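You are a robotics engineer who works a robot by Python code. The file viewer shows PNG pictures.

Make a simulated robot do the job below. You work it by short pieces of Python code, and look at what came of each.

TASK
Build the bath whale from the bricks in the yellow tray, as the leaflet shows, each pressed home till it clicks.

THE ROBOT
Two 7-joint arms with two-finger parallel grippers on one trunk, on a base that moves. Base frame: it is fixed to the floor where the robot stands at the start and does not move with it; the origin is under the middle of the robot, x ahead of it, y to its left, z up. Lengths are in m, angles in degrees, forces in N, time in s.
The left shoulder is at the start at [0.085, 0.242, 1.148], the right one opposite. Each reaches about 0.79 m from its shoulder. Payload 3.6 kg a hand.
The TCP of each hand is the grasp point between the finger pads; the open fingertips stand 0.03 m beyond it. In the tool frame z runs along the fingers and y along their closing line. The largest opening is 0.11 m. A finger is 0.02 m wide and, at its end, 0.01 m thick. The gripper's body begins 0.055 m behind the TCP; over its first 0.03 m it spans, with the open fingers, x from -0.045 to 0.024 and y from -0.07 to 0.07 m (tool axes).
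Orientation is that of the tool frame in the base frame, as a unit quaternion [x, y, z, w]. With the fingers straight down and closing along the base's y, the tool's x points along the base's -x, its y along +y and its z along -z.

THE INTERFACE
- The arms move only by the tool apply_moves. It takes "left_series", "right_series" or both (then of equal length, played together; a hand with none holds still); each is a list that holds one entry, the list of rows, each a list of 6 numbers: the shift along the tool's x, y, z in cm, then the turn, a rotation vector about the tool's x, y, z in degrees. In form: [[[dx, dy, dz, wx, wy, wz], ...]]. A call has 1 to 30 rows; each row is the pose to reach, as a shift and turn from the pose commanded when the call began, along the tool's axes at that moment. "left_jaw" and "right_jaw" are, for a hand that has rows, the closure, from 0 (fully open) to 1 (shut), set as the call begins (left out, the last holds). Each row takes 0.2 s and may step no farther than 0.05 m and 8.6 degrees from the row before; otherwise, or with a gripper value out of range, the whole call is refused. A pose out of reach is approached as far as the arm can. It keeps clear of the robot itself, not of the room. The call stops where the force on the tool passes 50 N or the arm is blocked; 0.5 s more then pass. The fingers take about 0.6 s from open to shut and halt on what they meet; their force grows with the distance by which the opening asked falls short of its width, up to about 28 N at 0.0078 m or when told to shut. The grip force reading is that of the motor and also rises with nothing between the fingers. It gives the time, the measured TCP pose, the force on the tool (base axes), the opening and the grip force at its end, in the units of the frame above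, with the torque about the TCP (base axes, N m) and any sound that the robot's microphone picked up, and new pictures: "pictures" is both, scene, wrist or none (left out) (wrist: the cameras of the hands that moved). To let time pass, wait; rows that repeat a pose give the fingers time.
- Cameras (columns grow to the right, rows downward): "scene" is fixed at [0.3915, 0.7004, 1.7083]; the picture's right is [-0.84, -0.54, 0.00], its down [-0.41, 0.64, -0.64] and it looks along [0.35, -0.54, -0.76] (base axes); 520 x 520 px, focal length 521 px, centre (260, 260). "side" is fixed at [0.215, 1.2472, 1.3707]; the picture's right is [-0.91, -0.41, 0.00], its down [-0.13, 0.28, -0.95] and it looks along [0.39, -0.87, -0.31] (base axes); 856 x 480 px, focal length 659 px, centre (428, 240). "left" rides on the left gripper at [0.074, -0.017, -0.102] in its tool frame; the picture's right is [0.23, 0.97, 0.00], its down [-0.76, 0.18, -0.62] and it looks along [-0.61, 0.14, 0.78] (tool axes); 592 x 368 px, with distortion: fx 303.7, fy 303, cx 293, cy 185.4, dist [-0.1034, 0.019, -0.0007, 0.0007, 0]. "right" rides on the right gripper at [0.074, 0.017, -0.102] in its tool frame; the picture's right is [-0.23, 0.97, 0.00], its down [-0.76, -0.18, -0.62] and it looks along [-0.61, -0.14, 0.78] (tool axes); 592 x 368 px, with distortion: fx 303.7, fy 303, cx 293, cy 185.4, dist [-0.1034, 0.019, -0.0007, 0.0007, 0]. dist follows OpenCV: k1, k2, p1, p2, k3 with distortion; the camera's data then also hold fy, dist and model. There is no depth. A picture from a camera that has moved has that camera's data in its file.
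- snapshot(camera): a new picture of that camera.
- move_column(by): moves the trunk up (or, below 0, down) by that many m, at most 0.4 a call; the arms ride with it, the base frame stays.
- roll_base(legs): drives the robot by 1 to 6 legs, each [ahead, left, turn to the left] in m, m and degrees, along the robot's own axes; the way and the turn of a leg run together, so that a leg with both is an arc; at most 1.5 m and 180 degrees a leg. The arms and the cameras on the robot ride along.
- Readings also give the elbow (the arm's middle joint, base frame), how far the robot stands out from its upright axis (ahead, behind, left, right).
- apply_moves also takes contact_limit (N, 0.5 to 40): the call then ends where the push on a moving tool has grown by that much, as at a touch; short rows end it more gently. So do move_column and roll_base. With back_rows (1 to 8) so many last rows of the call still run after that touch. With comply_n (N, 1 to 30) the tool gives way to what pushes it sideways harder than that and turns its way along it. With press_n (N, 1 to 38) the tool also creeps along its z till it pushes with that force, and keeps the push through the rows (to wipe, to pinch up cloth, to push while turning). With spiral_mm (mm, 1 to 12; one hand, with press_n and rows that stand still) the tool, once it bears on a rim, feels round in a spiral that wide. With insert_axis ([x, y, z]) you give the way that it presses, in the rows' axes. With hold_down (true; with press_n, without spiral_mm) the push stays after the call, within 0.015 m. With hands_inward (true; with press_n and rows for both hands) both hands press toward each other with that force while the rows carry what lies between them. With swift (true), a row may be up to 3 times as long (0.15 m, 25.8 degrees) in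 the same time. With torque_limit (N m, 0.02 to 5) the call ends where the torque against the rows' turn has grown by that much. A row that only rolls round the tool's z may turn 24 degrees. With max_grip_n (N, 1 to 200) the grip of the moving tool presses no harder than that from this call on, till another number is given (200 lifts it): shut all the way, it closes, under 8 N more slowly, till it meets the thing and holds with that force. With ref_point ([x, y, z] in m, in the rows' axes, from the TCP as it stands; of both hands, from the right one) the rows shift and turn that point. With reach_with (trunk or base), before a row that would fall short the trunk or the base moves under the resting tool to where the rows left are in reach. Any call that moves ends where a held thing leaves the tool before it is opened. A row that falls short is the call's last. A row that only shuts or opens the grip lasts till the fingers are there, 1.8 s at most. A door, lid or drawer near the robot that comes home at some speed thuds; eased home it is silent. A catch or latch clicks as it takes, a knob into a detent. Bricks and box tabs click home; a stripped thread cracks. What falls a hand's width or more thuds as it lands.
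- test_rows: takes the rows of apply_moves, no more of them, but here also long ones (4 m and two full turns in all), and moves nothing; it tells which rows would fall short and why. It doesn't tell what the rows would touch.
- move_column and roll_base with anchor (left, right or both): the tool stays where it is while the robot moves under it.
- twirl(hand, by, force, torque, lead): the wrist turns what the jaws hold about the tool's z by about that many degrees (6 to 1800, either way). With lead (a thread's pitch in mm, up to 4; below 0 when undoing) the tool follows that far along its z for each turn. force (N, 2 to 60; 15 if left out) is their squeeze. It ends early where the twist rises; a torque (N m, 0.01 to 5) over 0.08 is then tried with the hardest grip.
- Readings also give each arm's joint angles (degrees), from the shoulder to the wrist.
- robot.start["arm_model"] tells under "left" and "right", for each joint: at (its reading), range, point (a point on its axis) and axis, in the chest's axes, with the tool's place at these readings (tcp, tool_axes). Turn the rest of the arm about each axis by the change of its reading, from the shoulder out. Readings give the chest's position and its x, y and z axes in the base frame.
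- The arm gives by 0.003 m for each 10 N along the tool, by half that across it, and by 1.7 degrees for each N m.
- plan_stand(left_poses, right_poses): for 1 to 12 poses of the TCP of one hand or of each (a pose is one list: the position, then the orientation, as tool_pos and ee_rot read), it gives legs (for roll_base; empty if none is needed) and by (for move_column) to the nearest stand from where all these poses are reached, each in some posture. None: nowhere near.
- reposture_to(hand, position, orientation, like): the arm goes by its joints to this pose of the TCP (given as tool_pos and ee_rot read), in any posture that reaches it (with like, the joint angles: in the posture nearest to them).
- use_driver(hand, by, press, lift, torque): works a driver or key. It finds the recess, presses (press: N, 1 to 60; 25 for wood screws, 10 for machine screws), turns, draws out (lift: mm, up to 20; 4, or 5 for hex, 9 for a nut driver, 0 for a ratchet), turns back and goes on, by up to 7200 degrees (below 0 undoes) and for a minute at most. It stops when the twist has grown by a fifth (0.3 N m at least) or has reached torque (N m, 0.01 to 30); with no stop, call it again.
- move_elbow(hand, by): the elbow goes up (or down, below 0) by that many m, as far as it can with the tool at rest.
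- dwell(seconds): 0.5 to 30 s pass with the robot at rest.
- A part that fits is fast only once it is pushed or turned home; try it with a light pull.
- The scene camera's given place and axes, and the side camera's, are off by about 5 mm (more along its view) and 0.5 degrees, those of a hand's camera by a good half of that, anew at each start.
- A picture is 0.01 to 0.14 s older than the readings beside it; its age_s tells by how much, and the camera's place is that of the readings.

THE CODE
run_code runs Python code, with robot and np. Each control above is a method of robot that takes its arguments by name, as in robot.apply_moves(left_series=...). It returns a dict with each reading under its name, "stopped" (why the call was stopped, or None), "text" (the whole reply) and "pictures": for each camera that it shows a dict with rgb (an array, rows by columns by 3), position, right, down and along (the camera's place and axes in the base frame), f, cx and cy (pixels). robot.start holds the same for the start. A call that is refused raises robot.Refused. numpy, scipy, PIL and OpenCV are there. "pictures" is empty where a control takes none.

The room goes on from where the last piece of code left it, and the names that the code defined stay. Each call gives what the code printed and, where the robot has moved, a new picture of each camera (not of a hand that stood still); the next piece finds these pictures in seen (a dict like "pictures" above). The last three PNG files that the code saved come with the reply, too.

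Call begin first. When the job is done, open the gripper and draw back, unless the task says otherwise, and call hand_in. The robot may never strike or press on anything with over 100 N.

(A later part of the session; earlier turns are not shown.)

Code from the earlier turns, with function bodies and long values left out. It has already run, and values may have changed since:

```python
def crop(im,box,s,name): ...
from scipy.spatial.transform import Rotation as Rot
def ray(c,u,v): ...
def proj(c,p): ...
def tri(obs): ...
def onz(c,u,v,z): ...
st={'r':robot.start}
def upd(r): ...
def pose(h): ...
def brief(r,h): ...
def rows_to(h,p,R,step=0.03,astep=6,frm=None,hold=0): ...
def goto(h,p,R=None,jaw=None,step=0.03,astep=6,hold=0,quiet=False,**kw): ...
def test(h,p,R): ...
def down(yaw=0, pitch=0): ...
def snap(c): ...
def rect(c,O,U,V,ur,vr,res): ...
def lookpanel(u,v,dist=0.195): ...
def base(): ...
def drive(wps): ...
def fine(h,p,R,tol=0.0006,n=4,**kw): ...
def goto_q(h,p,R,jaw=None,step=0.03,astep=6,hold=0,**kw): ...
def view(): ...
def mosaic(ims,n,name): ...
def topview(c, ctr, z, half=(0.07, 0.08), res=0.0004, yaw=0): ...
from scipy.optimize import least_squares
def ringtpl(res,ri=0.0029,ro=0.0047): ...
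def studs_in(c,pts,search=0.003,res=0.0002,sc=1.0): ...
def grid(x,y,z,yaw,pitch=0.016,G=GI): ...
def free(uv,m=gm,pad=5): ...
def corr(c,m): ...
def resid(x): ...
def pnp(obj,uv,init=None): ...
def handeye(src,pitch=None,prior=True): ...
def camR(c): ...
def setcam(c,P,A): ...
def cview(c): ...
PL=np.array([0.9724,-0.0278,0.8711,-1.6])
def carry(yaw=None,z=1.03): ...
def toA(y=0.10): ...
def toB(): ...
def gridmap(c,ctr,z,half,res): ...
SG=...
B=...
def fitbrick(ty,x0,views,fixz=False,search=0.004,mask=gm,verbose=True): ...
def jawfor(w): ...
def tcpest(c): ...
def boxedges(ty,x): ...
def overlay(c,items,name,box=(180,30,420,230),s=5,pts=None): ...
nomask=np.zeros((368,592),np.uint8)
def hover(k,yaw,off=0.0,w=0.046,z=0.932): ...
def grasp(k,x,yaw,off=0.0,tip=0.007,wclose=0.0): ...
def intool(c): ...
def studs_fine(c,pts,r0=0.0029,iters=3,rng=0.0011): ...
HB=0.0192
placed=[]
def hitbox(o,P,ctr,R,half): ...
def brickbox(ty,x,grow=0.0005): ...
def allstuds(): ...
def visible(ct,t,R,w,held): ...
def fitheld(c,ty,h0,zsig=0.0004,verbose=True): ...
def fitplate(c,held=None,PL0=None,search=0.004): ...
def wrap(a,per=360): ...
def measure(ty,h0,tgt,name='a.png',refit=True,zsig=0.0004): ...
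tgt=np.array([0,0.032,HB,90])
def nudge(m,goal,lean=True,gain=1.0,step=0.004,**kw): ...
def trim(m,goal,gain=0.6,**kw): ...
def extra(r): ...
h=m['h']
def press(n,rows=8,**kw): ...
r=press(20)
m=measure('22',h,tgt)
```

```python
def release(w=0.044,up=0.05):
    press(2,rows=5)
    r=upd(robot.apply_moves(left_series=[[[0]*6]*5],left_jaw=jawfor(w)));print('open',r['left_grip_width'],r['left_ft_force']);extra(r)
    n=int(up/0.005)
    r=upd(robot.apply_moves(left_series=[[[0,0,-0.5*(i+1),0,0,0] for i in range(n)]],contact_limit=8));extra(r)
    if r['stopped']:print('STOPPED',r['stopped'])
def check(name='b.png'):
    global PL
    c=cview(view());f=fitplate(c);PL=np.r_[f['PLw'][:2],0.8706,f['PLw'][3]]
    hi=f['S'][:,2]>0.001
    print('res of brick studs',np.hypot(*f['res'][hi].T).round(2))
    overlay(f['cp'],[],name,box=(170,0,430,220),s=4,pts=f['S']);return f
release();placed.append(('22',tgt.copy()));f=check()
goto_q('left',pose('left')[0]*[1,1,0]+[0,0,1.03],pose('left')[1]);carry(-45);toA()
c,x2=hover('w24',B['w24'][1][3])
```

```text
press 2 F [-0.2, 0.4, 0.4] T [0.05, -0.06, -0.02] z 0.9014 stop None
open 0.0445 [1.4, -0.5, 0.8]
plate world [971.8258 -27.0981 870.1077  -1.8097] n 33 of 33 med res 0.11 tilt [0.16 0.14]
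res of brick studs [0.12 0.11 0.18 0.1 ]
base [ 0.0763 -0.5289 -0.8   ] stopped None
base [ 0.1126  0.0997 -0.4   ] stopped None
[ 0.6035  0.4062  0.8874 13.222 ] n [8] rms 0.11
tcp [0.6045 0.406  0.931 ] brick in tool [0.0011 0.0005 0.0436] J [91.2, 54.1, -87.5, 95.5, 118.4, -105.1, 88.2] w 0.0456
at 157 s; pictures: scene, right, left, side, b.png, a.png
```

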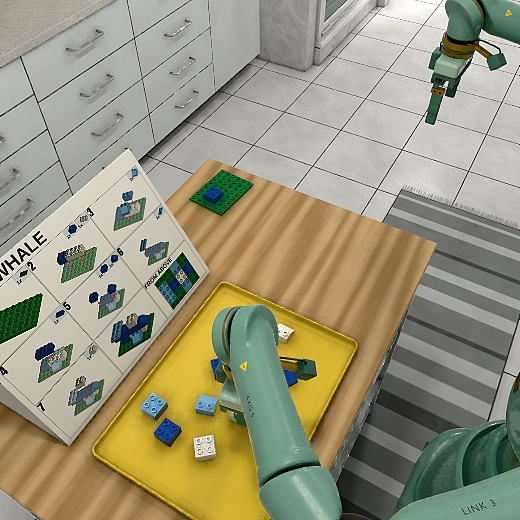

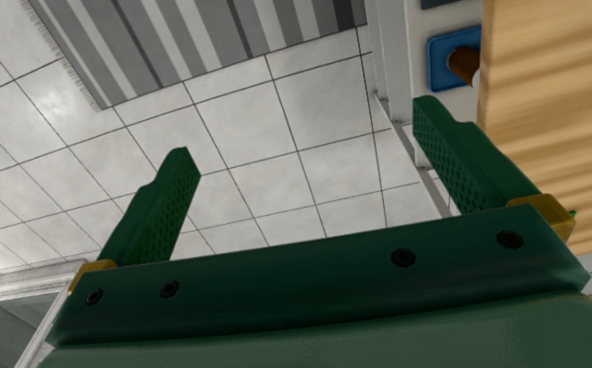

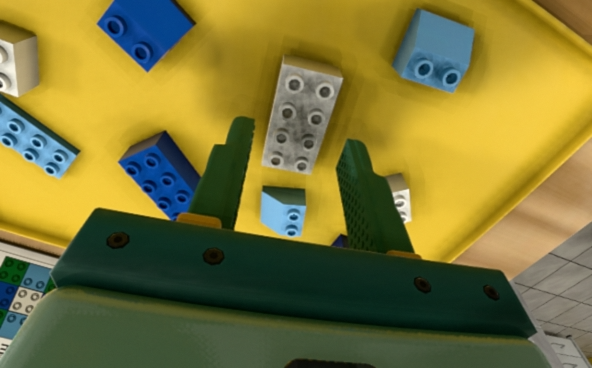

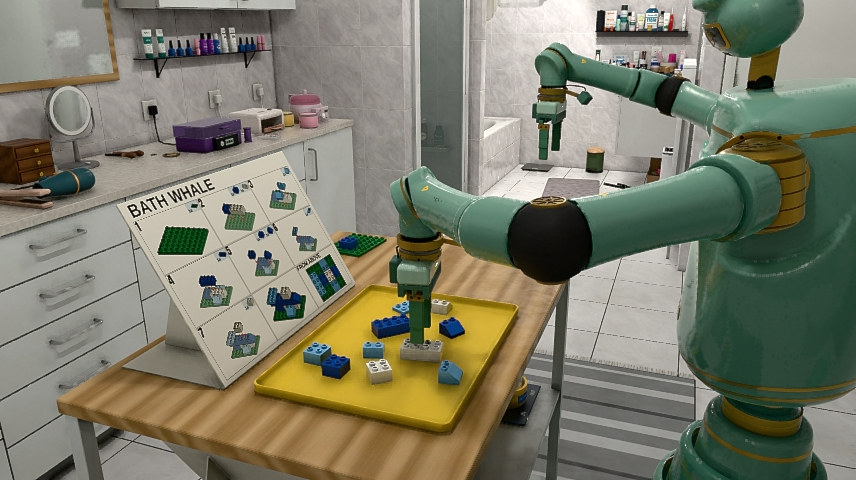

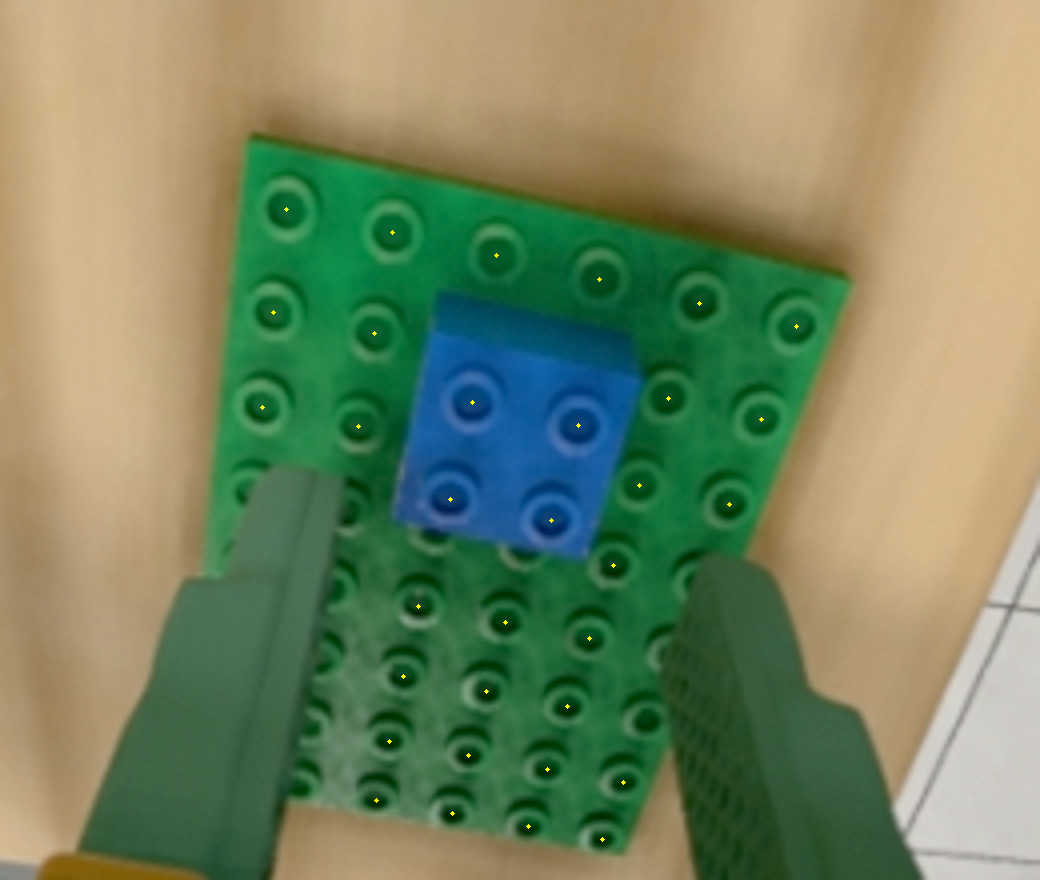

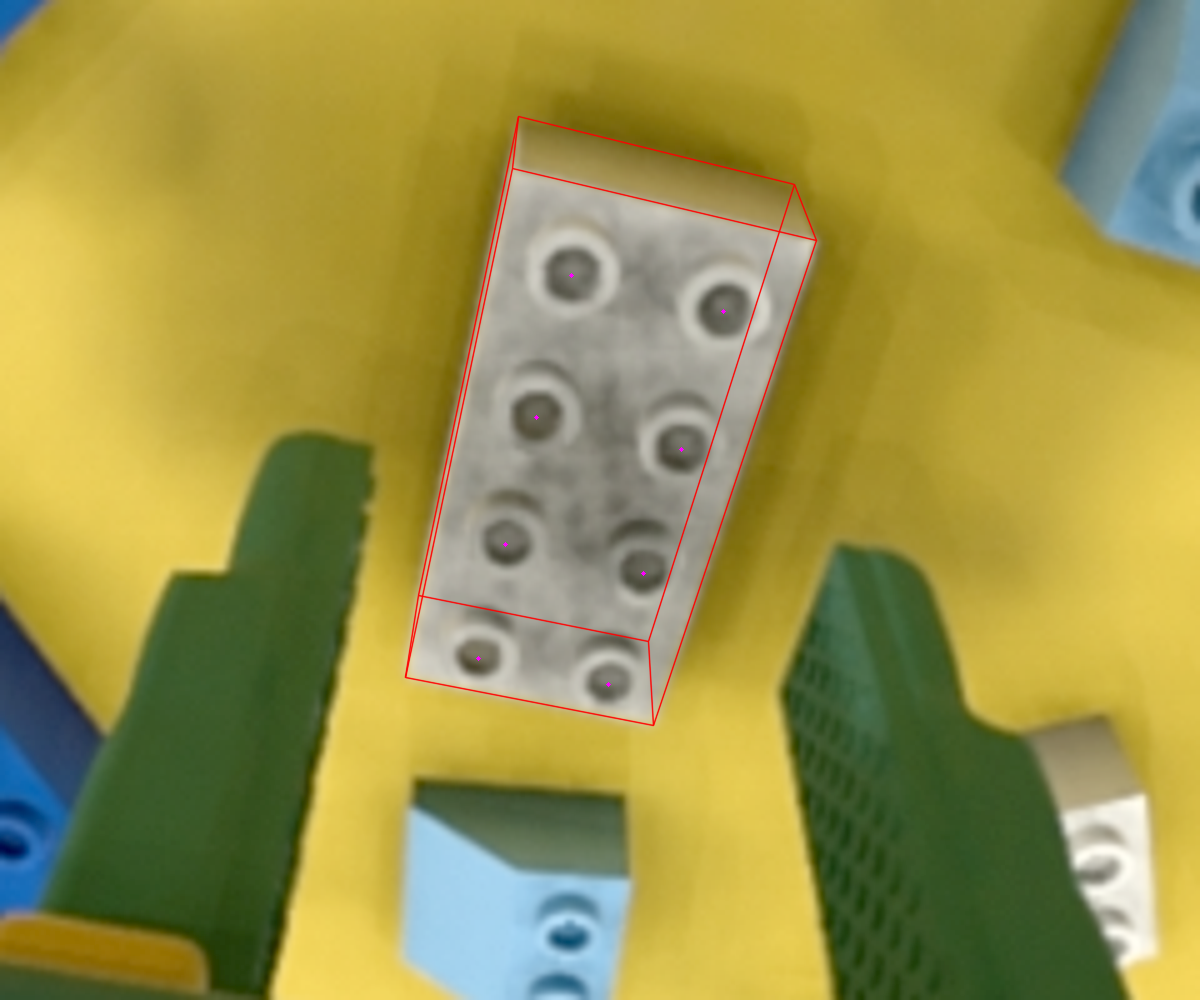

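```python
def getheld(ty,x,c0,c1,yawrel=0,off=0.0,ztop=0.8872):
    hx=Rot.from_euler('z',yawrel,degrees=True).apply([-off,0,0])
    h=fitbrick(ty,[hx[0],0.0004,ztop-tcpest(c0)[0][2],yawrel],[intool(c1)],fixz=True,mask=nomask,verbose=False)
    h[3]=yawrel
    h=fitheld(c1,ty,h,zsig=0.0007);overlay(intool(c1),[(ty,h)],'b.png',s=4);return h
def plate2w(p): return PL[:3]+Rot.from_euler('z',PL[3],degrees=True).apply(p)
def above(h,tgt,yaw,dz=0.035,side=(0,0)):
    R=down(yaw+PL[3]);hw=Rot.from_euler('z',yaw+PL[3],degrees=True).apply(h[:3])
    p=plate2w(tgt[:3]+[side[0],side[1],dz])-hw
    goto_q('left',np.r_[p[:2],max(1.0,p[2]+0.02)],R,hold=1)
    goto_q('left',p,R,step=0.012,hold=1)
c0,c1=grasp('w24',x2,x2[3]);h=getheld('24',x2,c0,c1)
goto_q('left',pose('left')[0]*[1,1,0]+[0,0,1.03],pose('left')[1]);carry(-45);toB()
tgt=np.array([0,-0.016,HB,90]);above(h,tgt,-90,side=(0,-0.002))
m=measure('24',h,tgt)
```

```text
t 162.8 stop None pos [0.6046 0.4054 0.9006] F [-0.7, 0.7, -0.1] T [-0.02, -0.03, -0.02] w 0.0312 gf 7.8 J [87.4, 53.6, -87.7, 94.6, 113.9, -101.2, 86.3]
t 163.7 stop None pos [0.6046 0.4058 0.9007] F [-0.3, 0.7, 1.3] T [-0.01, -0.06, 0.02] w 0.0304 gf 27.1 J [87.4, 53.6, -87.6, 94.3, 114.3, -101.3, 85.9]
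t 166.1 stop None pos [0.6024 0.4061 0.9579] F [-0.3, -0.2, 0.2] T [0.01, 0.02, 0.0] w 0.0304 gf 26.4 J [94.4, 54.7, -87.3, 96.6, 122.4, -109.0, 90.2]
held [  0.7888   0.5246 -13.4631   0.0682] n 8 rms 0.11
base [ 0.1002 -0.5314  0.6   ] stopped None
base [ 0.5583 -0.526  -0.3   ] stopped None
held [  0.6226   0.411  -13.1509   0.0053] n 8 rms 0.06
plate world [972.2086 -27.3141 870.6447  -1.874 ] n 18 of 18 med res 0.07 tilt [0.14 0.18]
OFFSET mm (plate frame) [-1.47 -1.33 36.99] dyaw 0.18 lean [0.23 0.28] F [0.1, 0.5, 0.3]
at 184 s; pictures: scene, right, left, side, b.png, a.png
```

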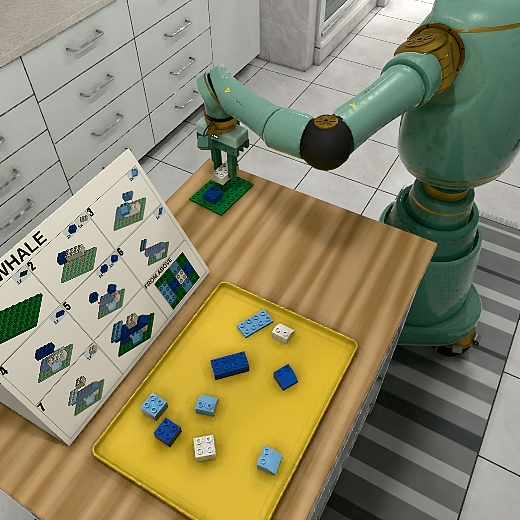

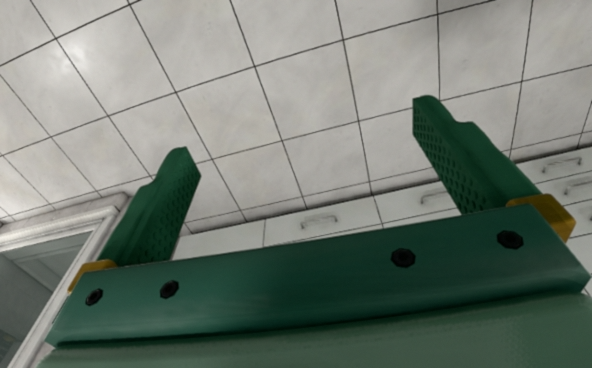

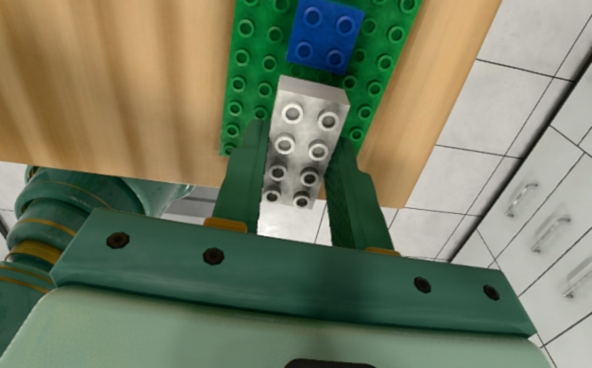

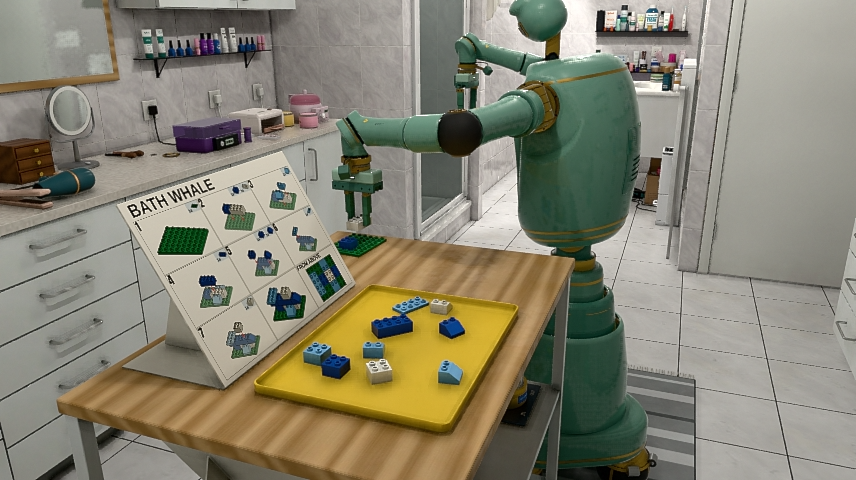

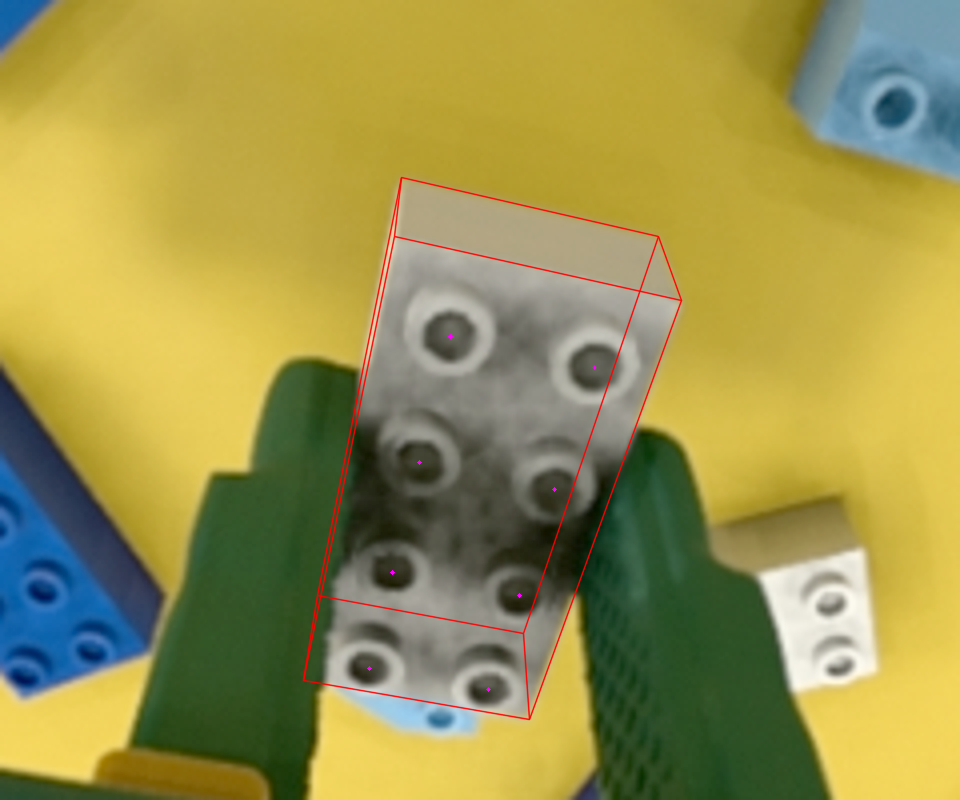

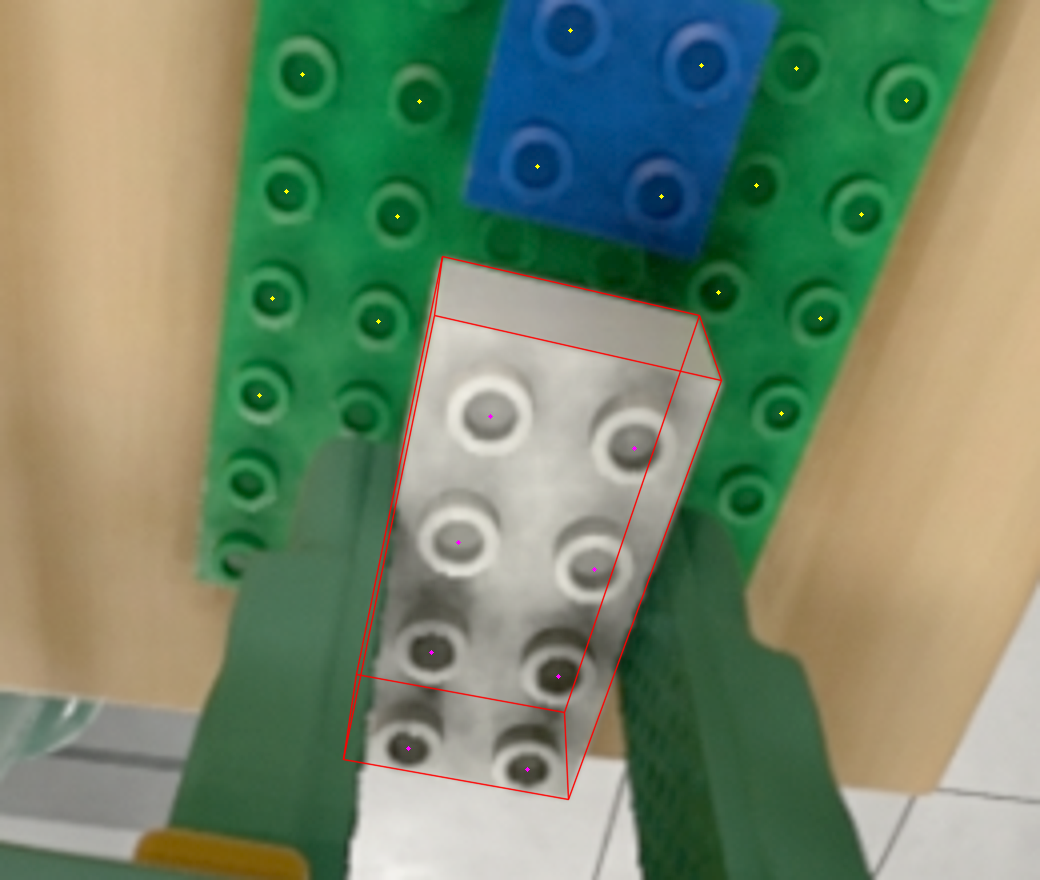

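```python
def descend(ty,m,tgt,side=(0,0),zsig=0.0004):
    h=m['h'];s=np.array(side,float)
    M=lambda:measure(ty,h,tgt,zsig=zsig)
    r=nudge(m,[s[0],s[1],0.024]);m=M()
    r=trim(m,[s[0],s[1],0.014],gain=0.8)
    if r['stopped']:return M()
    m=M()
    if abs(st['r']['left_ft_force'][2])>3:return m
    r=trim(m,[s[0]*.4,s[1]*.4,0.0075],gain=0.8);m=M()
    for i in range(5):
        if abs(st['r']['left_ft_force'][2])>3:return m
        if np.hypot(*m['d'][:2])<0.0004 and abs(m['dyaw'])<0.4 and m['d'][2]<0.007:break
        r=trim(m,[0,0,0.0058]);m=M()
    for i in range(4):
        if abs(st['r']['left_ft_force'][2])>2.5 or m['d'][2]<0.0039:break
        r=trim(m,[0,0,m['d'][2]-0.001]);extra(r);m=M()
    return m
m=descend('24',m,tgt,side=(0,-0.002))
```

```text
held [  0.608    0.409  -13.1508   0.0026] n 8 rms 0.06
plate world [971.6282 -27.5849 871.4213  -1.908 ] n 17 of 17 med res 0.09 tilt [0.19 0.18]
OFFSET mm (plate frame) [ 0.02 -1.14 24.29] dyaw -0.38 lean [-0.17 -0.08] F [0.5, 0.4, 0.1]
held [  0.6103   0.4165 -13.1611   0.011 ] n 8 rms 0.06
plate world [972.2207 -26.8349 870.1907  -1.8762] n 15 of 15 med res 0.07 tilt [0.15 0.15]
OFFSET mm (plate frame) [ 0.39 -3.44 13.44] dyaw 0.17 lean [-0.12 -0.08] F [0.1, -0.1, -0.3]
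held [  0.6182   0.4204 -13.1828  -0.0092] n 8 rms 0.06
plate world [972.6323 -26.5152 871.2826  -1.9072] n 14 of 14 med res 0.05 tilt [0.11 0.25]
OFFSET mm (plate frame) [ 0.49 -1.78  7.7 ] dyaw 0.14 lean [-0.13 -0.08] F [0.3, 0.2, 0.4]
held [  0.6385   0.4256 -13.21    -0.0053] n 8 rms 0.05
plate world [972.5326 -27.5408 869.9431  -1.721 ] n 16 of 16 med res 0.08 tilt [0.15 0.29]
OFFSET mm (plate frame) [0.03 0.09 5.38] dyaw 0.08 lean [-0.14 -0.03] F [0.1, -0.8, 0.2]
held [  0.6606   0.4334 -13.2538  -0.0014] n 8 rms 0.06
plate world [973.1782 -26.9737 870.0961  -1.7903] n 16 of 16 med res 0.05 tilt [0.13 0.2 ]
OFFSET mm (plate frame) [-0.34 -0.44  3.84] dyaw 0.11 lean [-0.15 -0.04] F [0.9, 0.3, -0.5]
at 192 s; pictures: scene, left, side, a.png
```

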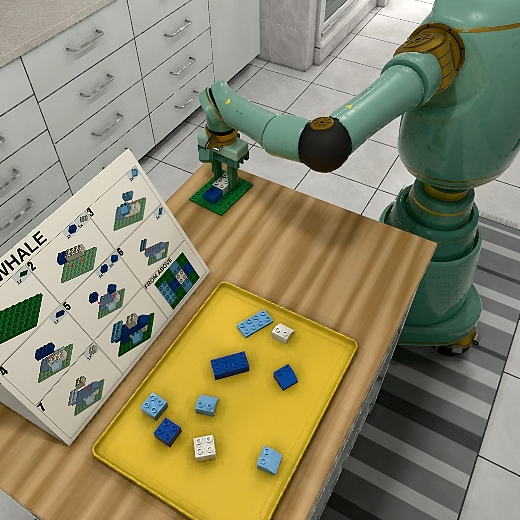

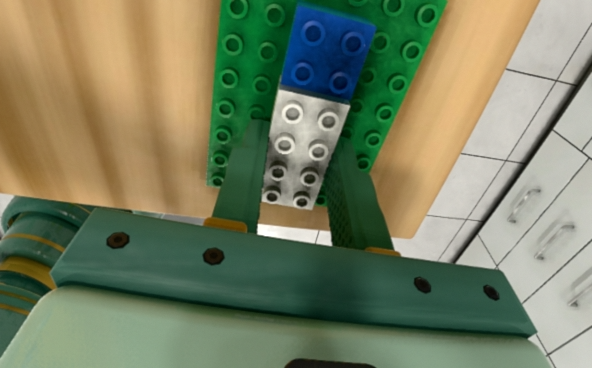

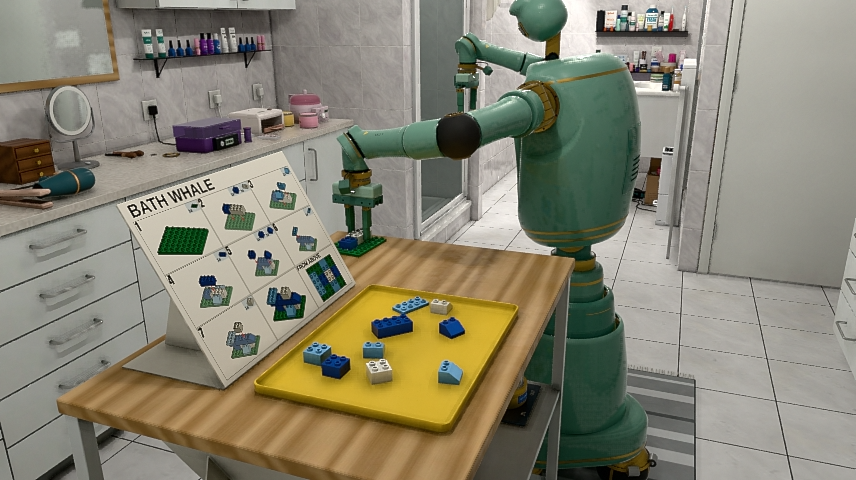

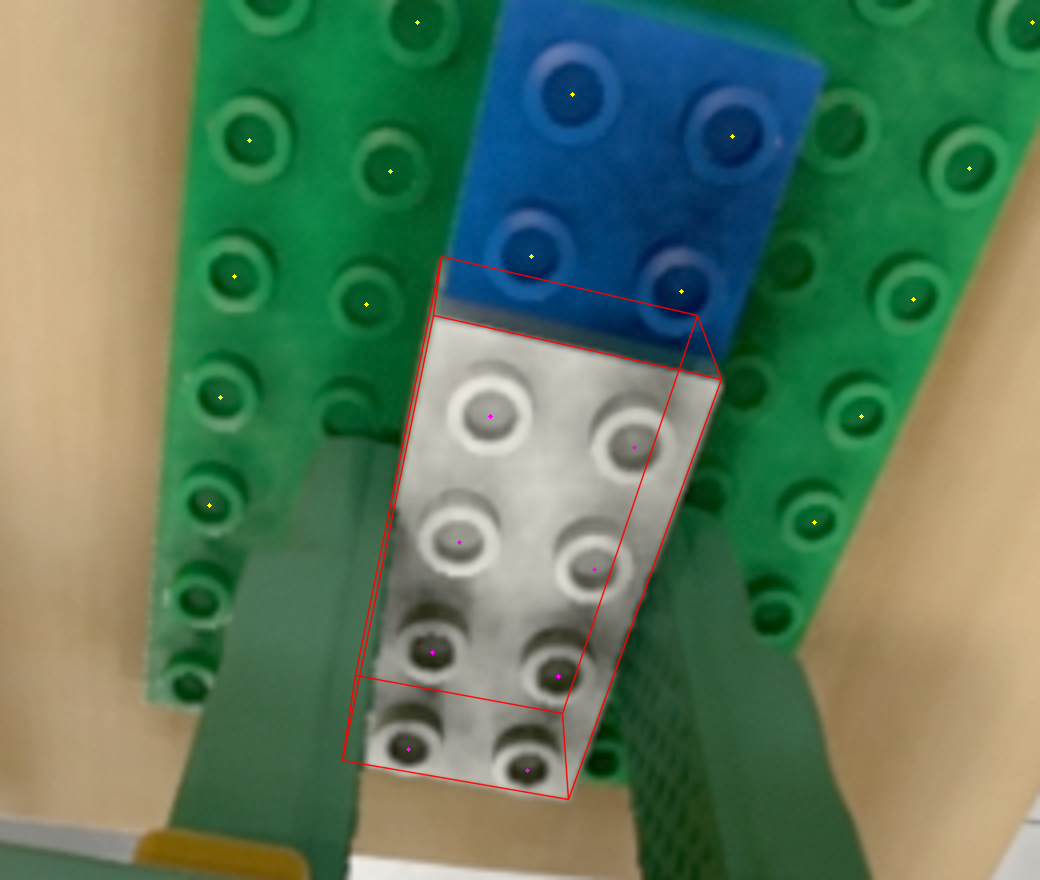

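```python
def pushhome(ty,m,tgt,forces=(5,14,24,32),zsig=0.0004):
    h=m['h']
    for n in forces:
        r=press(n);heard=r.get('heard');m=measure(ty,h,tgt,zsig=zsig)
        if heard or r['stopped'] or np.hypot(*m['d'][:2])>0.001:break
    return m
m=pushhome('24',m,tgt)
```

```text
press 5 F [-0.1, -0.6, 5.7] T [-0.05, 0.03, -0.04] z 0.9062 stop None
held [  0.6633   0.4331 -13.2554   0.0005] n 8 rms 0.07
plate world [972.1517 -27.0457 870.6681  -1.936 ] n 16 of 16 med res 0.06 tilt [0.15 0.17]
OFFSET mm (plate frame) [ 0.11 -0.24  3.07] dyaw 0.09 lean [-0.23  0.03] F [-0.8, -0.4, 5.0]
press 14 F [-1.9, -0.9, 14.2] T [-0.06, 0.06, -0.02] z 0.9058 stop None
held [  0.6681   0.425  -13.251   -0.0362] n 8 rms 0.05
plate world [971.9543 -27.6509 870.3861  -1.8977] n 16 of 16 med res 0.09 tilt [0.09 0.19]
OFFSET mm (plate frame) [ 0.12 -0.23  2.72] dyaw 0.06 lean [-0.35 -0.06] F [-1.3, -1.3, 13.5]
press 24 F [-2.5, 1.6, 25.0] T [-0.1, 0.17, 0.05] z 0.9037 stop None
   >> heard: click
held [  0.3461   0.3841 -12.6661  -0.0273] n 8 rms 0.08
plate world [973.0368 -27.9931 871.2855  -1.8414] n 16 of 16 med res 0.07 tilt [0.13 0.24]
OFFSET mm (plate frame) [0.16 0.15 0.18] dyaw 0.08 lean [-0.42 -0.09] F [-2.7, 1.7, 25.4]
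at 199 s; pictures: scene, left, side, a.png
```

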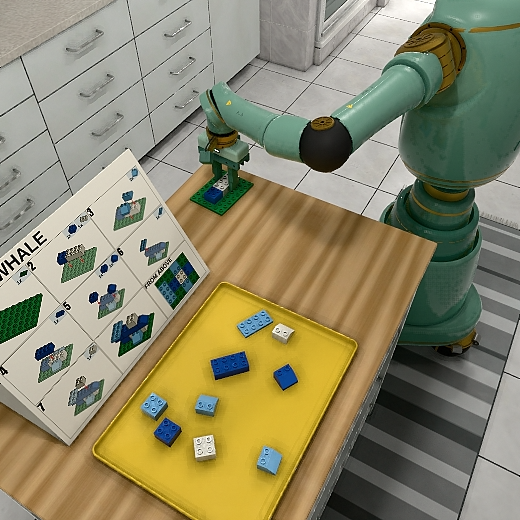

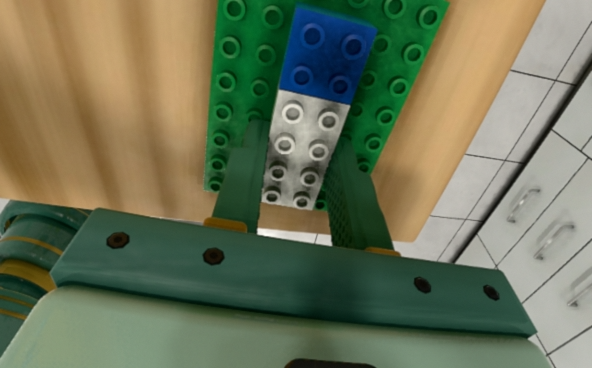

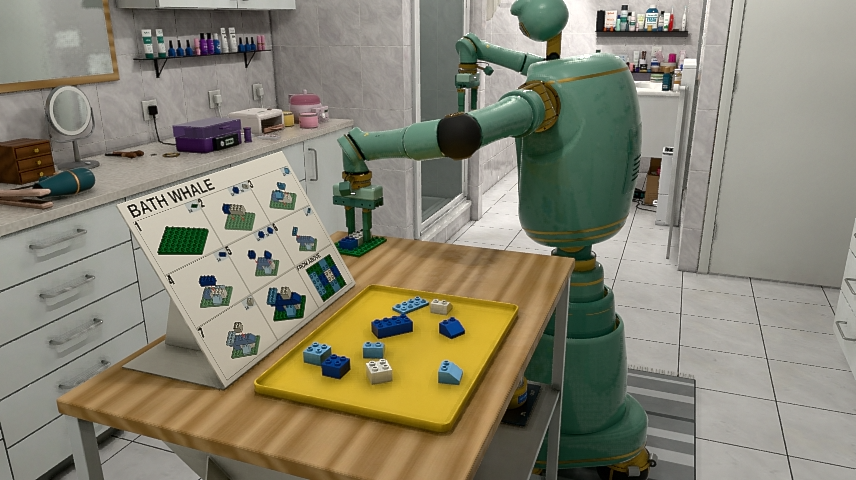

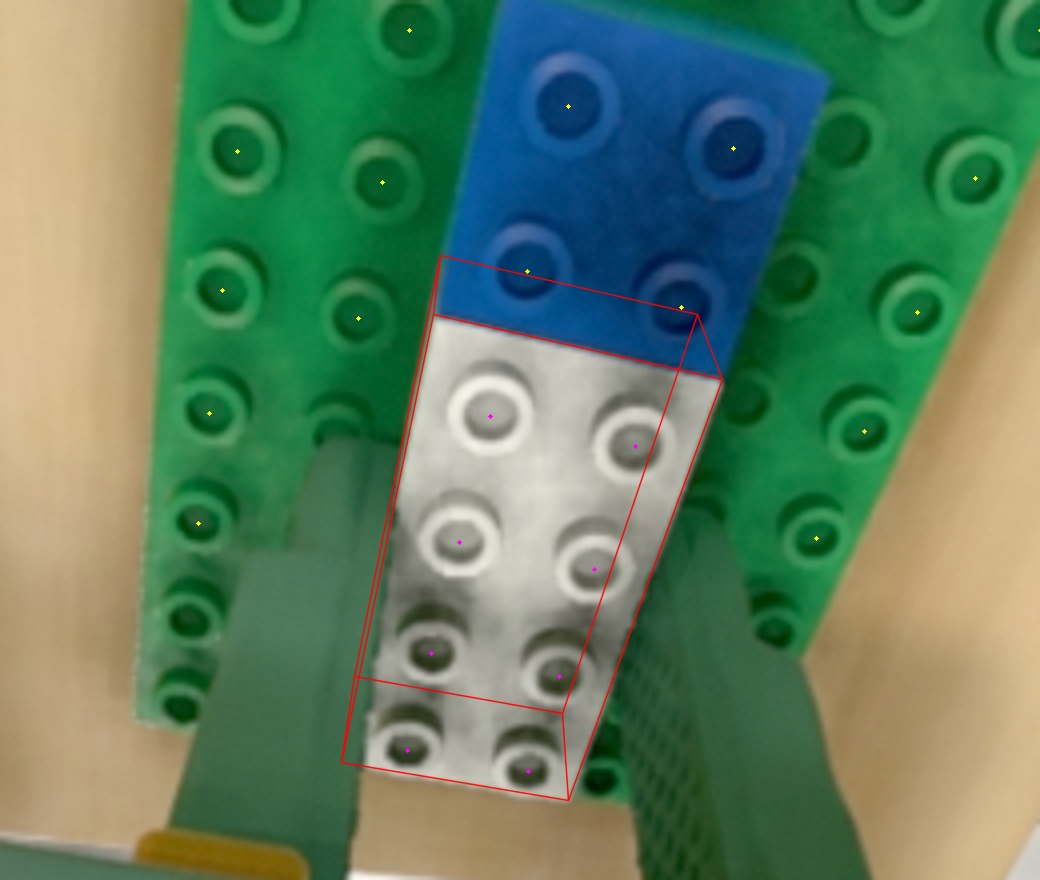

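```python
def fitheld(c,ty,h0,zsig=0.0004,verbose=True):
    ct=intool(c);h=np.array(h0,float);y0=round(h0[3]/90)*90
    for it in range(2):
        o=studs_fine(ct,grid(*h,G=SG[ty]));ok=np.isfinite(o[:,0])&(o[:,3]<0.00035)
        if not ok.any(): print('no held studs');return np.array(h0,float)
        f=lambda x:np.r_[(proj(ct,grid(*x,G=SG[ty]))-o[:,:2])[ok].ravel()/0.1,(x[2]-h0[2])/zsig,(x[3]-y0)/0.25,(x[1]-0.0004)/0.00007]
        s=least_squares(f,h,x_scale=[1e-3,1e-3,1e-3,1],loss='soft_l1');h=s.x
    if verbose:print('held',h*[1000,1000,1000,1],'n',ok.sum(),'rms %.2f'%(0.1*np.sqrt(np.mean(s.fun[:-3]**2))))
    return h
def lift(z=1.03): goto_q('left',pose('left')[0]*[1,1,0]+[0,0,z],pose('left')[1])
release();placed.append(('24',tgt.copy()));f=check()
lift();carry(-20);toA()
c,x2=hover('ls1',B['ls1'][1][3]-180,off=-0.003)
```

```text
press 2 F [-0.5, 0.9, 2.8] T [-0.07, -0.09, -0.03] z 0.9037 stop None
open 0.0435 [0.7, 0.2, -0.2]
plate world [972.0992 -27.0947 869.945   -2.141 ] n 32 of 32 med res 0.08 tilt [0.08 0.15]
res of brick studs [0.18 0.1  0.22 0.08 0.14 0.19 0.05 0.07 0.11 0.12 0.08 0.06]
base [ 0.1014 -0.5239 -0.8   ] stopped None
base [ 0.1114  0.0959 -0.8   ] stopped None
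[  0.537    0.4522   0.8871 191.6533] n [2] rms 0.12
tcp [0.5393 0.451  0.9321] brick in tool [0.002  0.0015 0.0449] J [82.8, 70.5, -79.0, 111.2, 117.8, -107.2, 87.2] w 0.0456
at 220 s; pictures: scene, right, left, side, b.png, a.png
```

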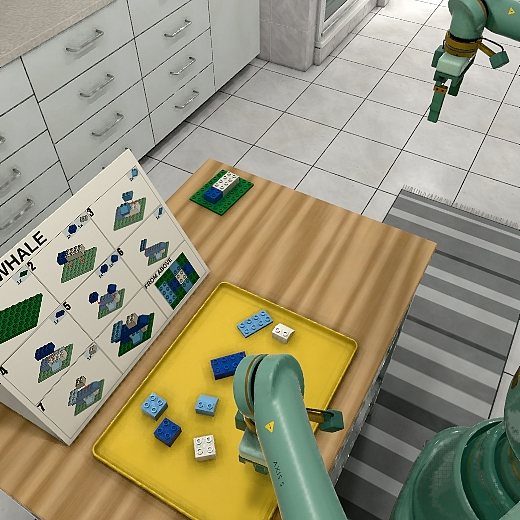

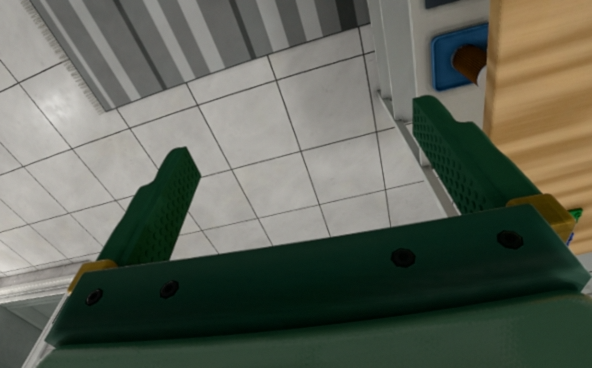

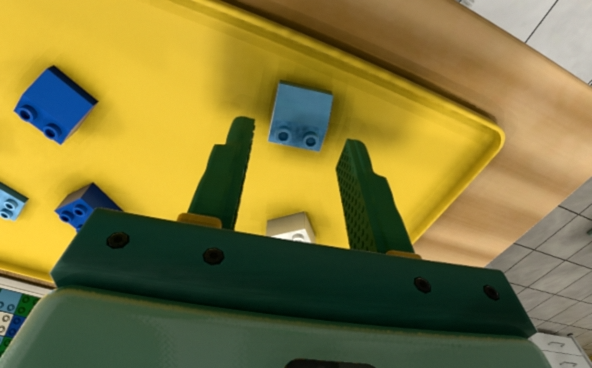

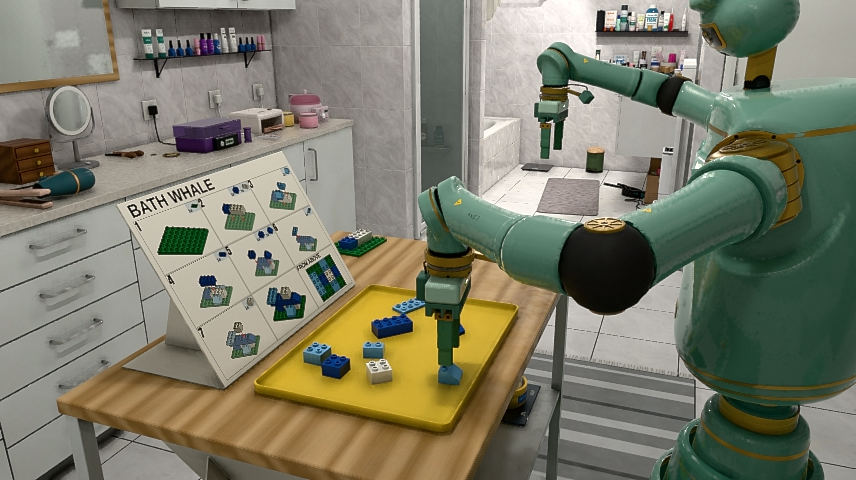

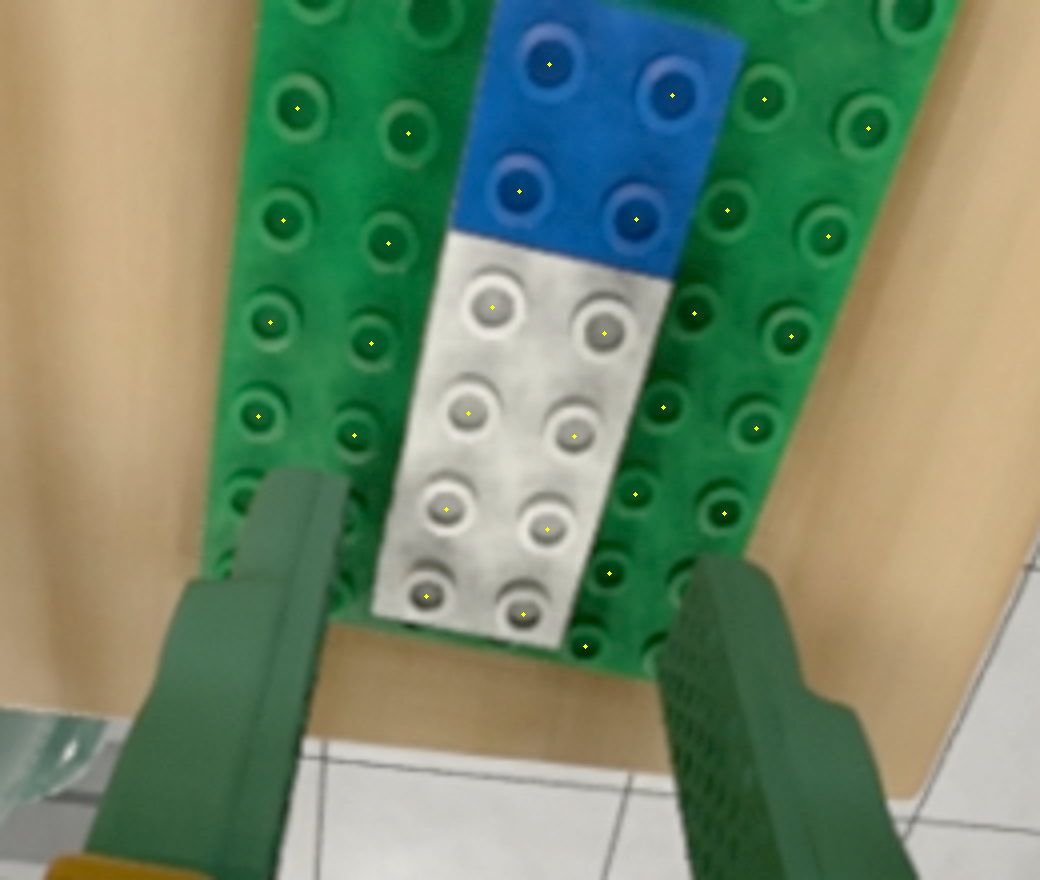

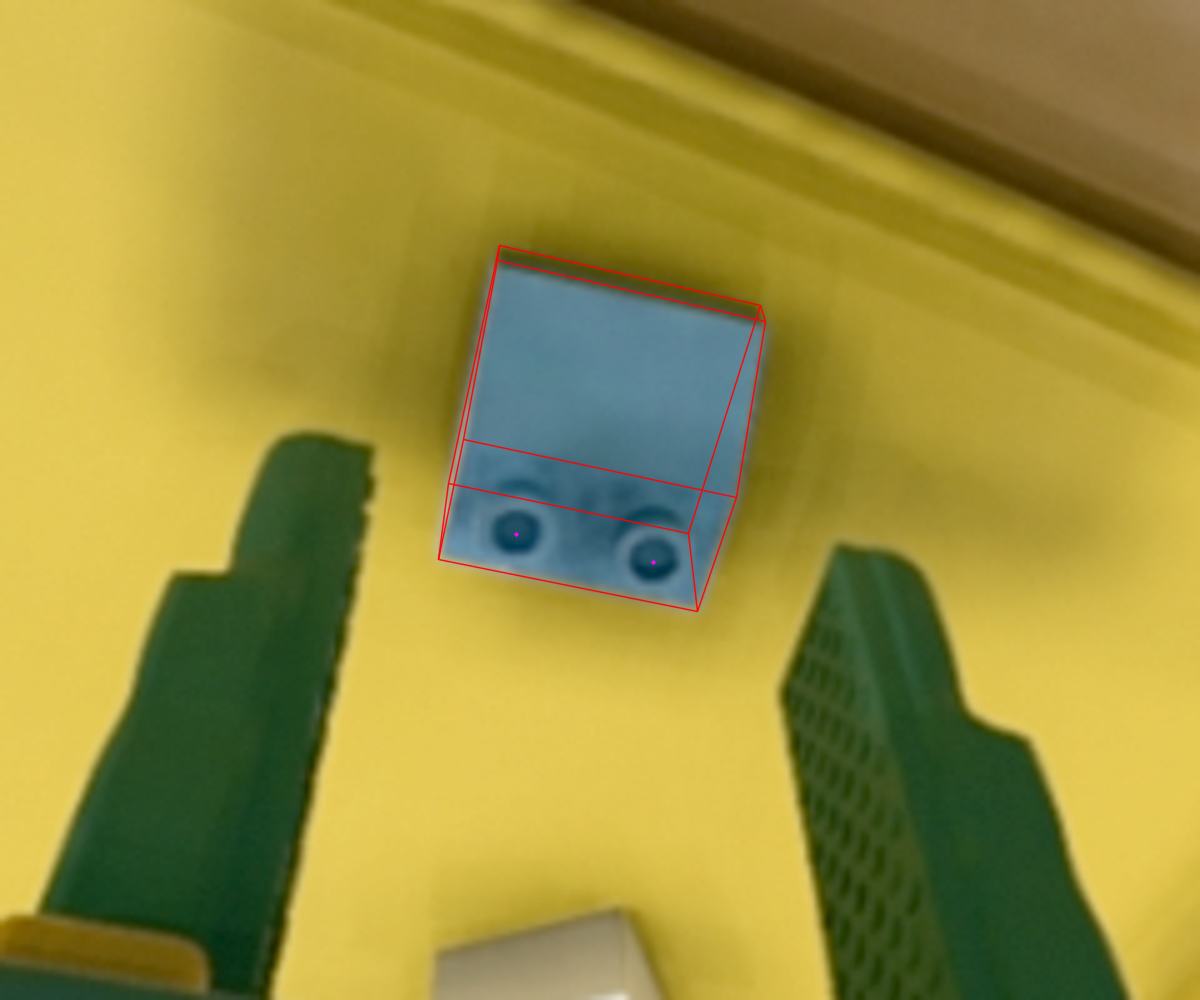

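```python
c0,c1=grasp('ls1',x2,x2[3]-180,off=-0.002);h=getheld('sl',x2,c0,c1,yawrel=180,off=-0.002)
lift();carry(0);toB()
tgt=np.array([-0.032,-0.016,HB,180]);above(h,tgt,0,side=(-0.002,0))
m=measure('sl',h,tgt)
```

```text
t 226.5 stop None pos [0.5415 0.4527 0.9013] F [0.0, 0.6, 0.4] T [0.0, 0.02, -0.01] w 0.0311 gf 7.8 J [78.5, 69.8, -79.6, 109.6, 112.3, -101.8, 83.9]
t 227.4 stop None pos [0.5391 0.4529 0.9004] F [0.1, 0.5, 1.4] T [-0.02, -0.01, -0.01] w 0.0304 gf 27.1 J [78.5, 69.9, -79.5, 109.8, 112.1, -101.7, 83.9]
t 229.8 stop None pos [0.5416 0.4518 0.9593] F [0.5, -0.1, 0.4] T [0.0, -0.02, 0.0] w 0.0304 gf 27.2 J [85.7, 70.8, -77.5, 111.6, 122.7, -112.3, 89.7]
held [ -3.2373   0.5136 -12.9467 180.2336] n 2 rms 0.09
base [ 0.1021 -0.5315 -0.2   ] stopped None
base [ 0.5495 -0.5194  0.1   ] stopped None
held [ -3.4707   0.3882 -12.5249 179.9473] n 2 rms 0.09
plate world [972.7816 -26.7591 869.2352  -2.1885] n 11 of 11 med res 0.07 tilt [-0.18  0.06]
OFFSET mm (plate frame) [-1.25  1.5  34.38] dyaw -0.23 lean [-0.04 -0.2 ] F [0.5, 0.5, -0.5]
at 246 s; pictures: scene, right, left, side, b.png, a.png
```

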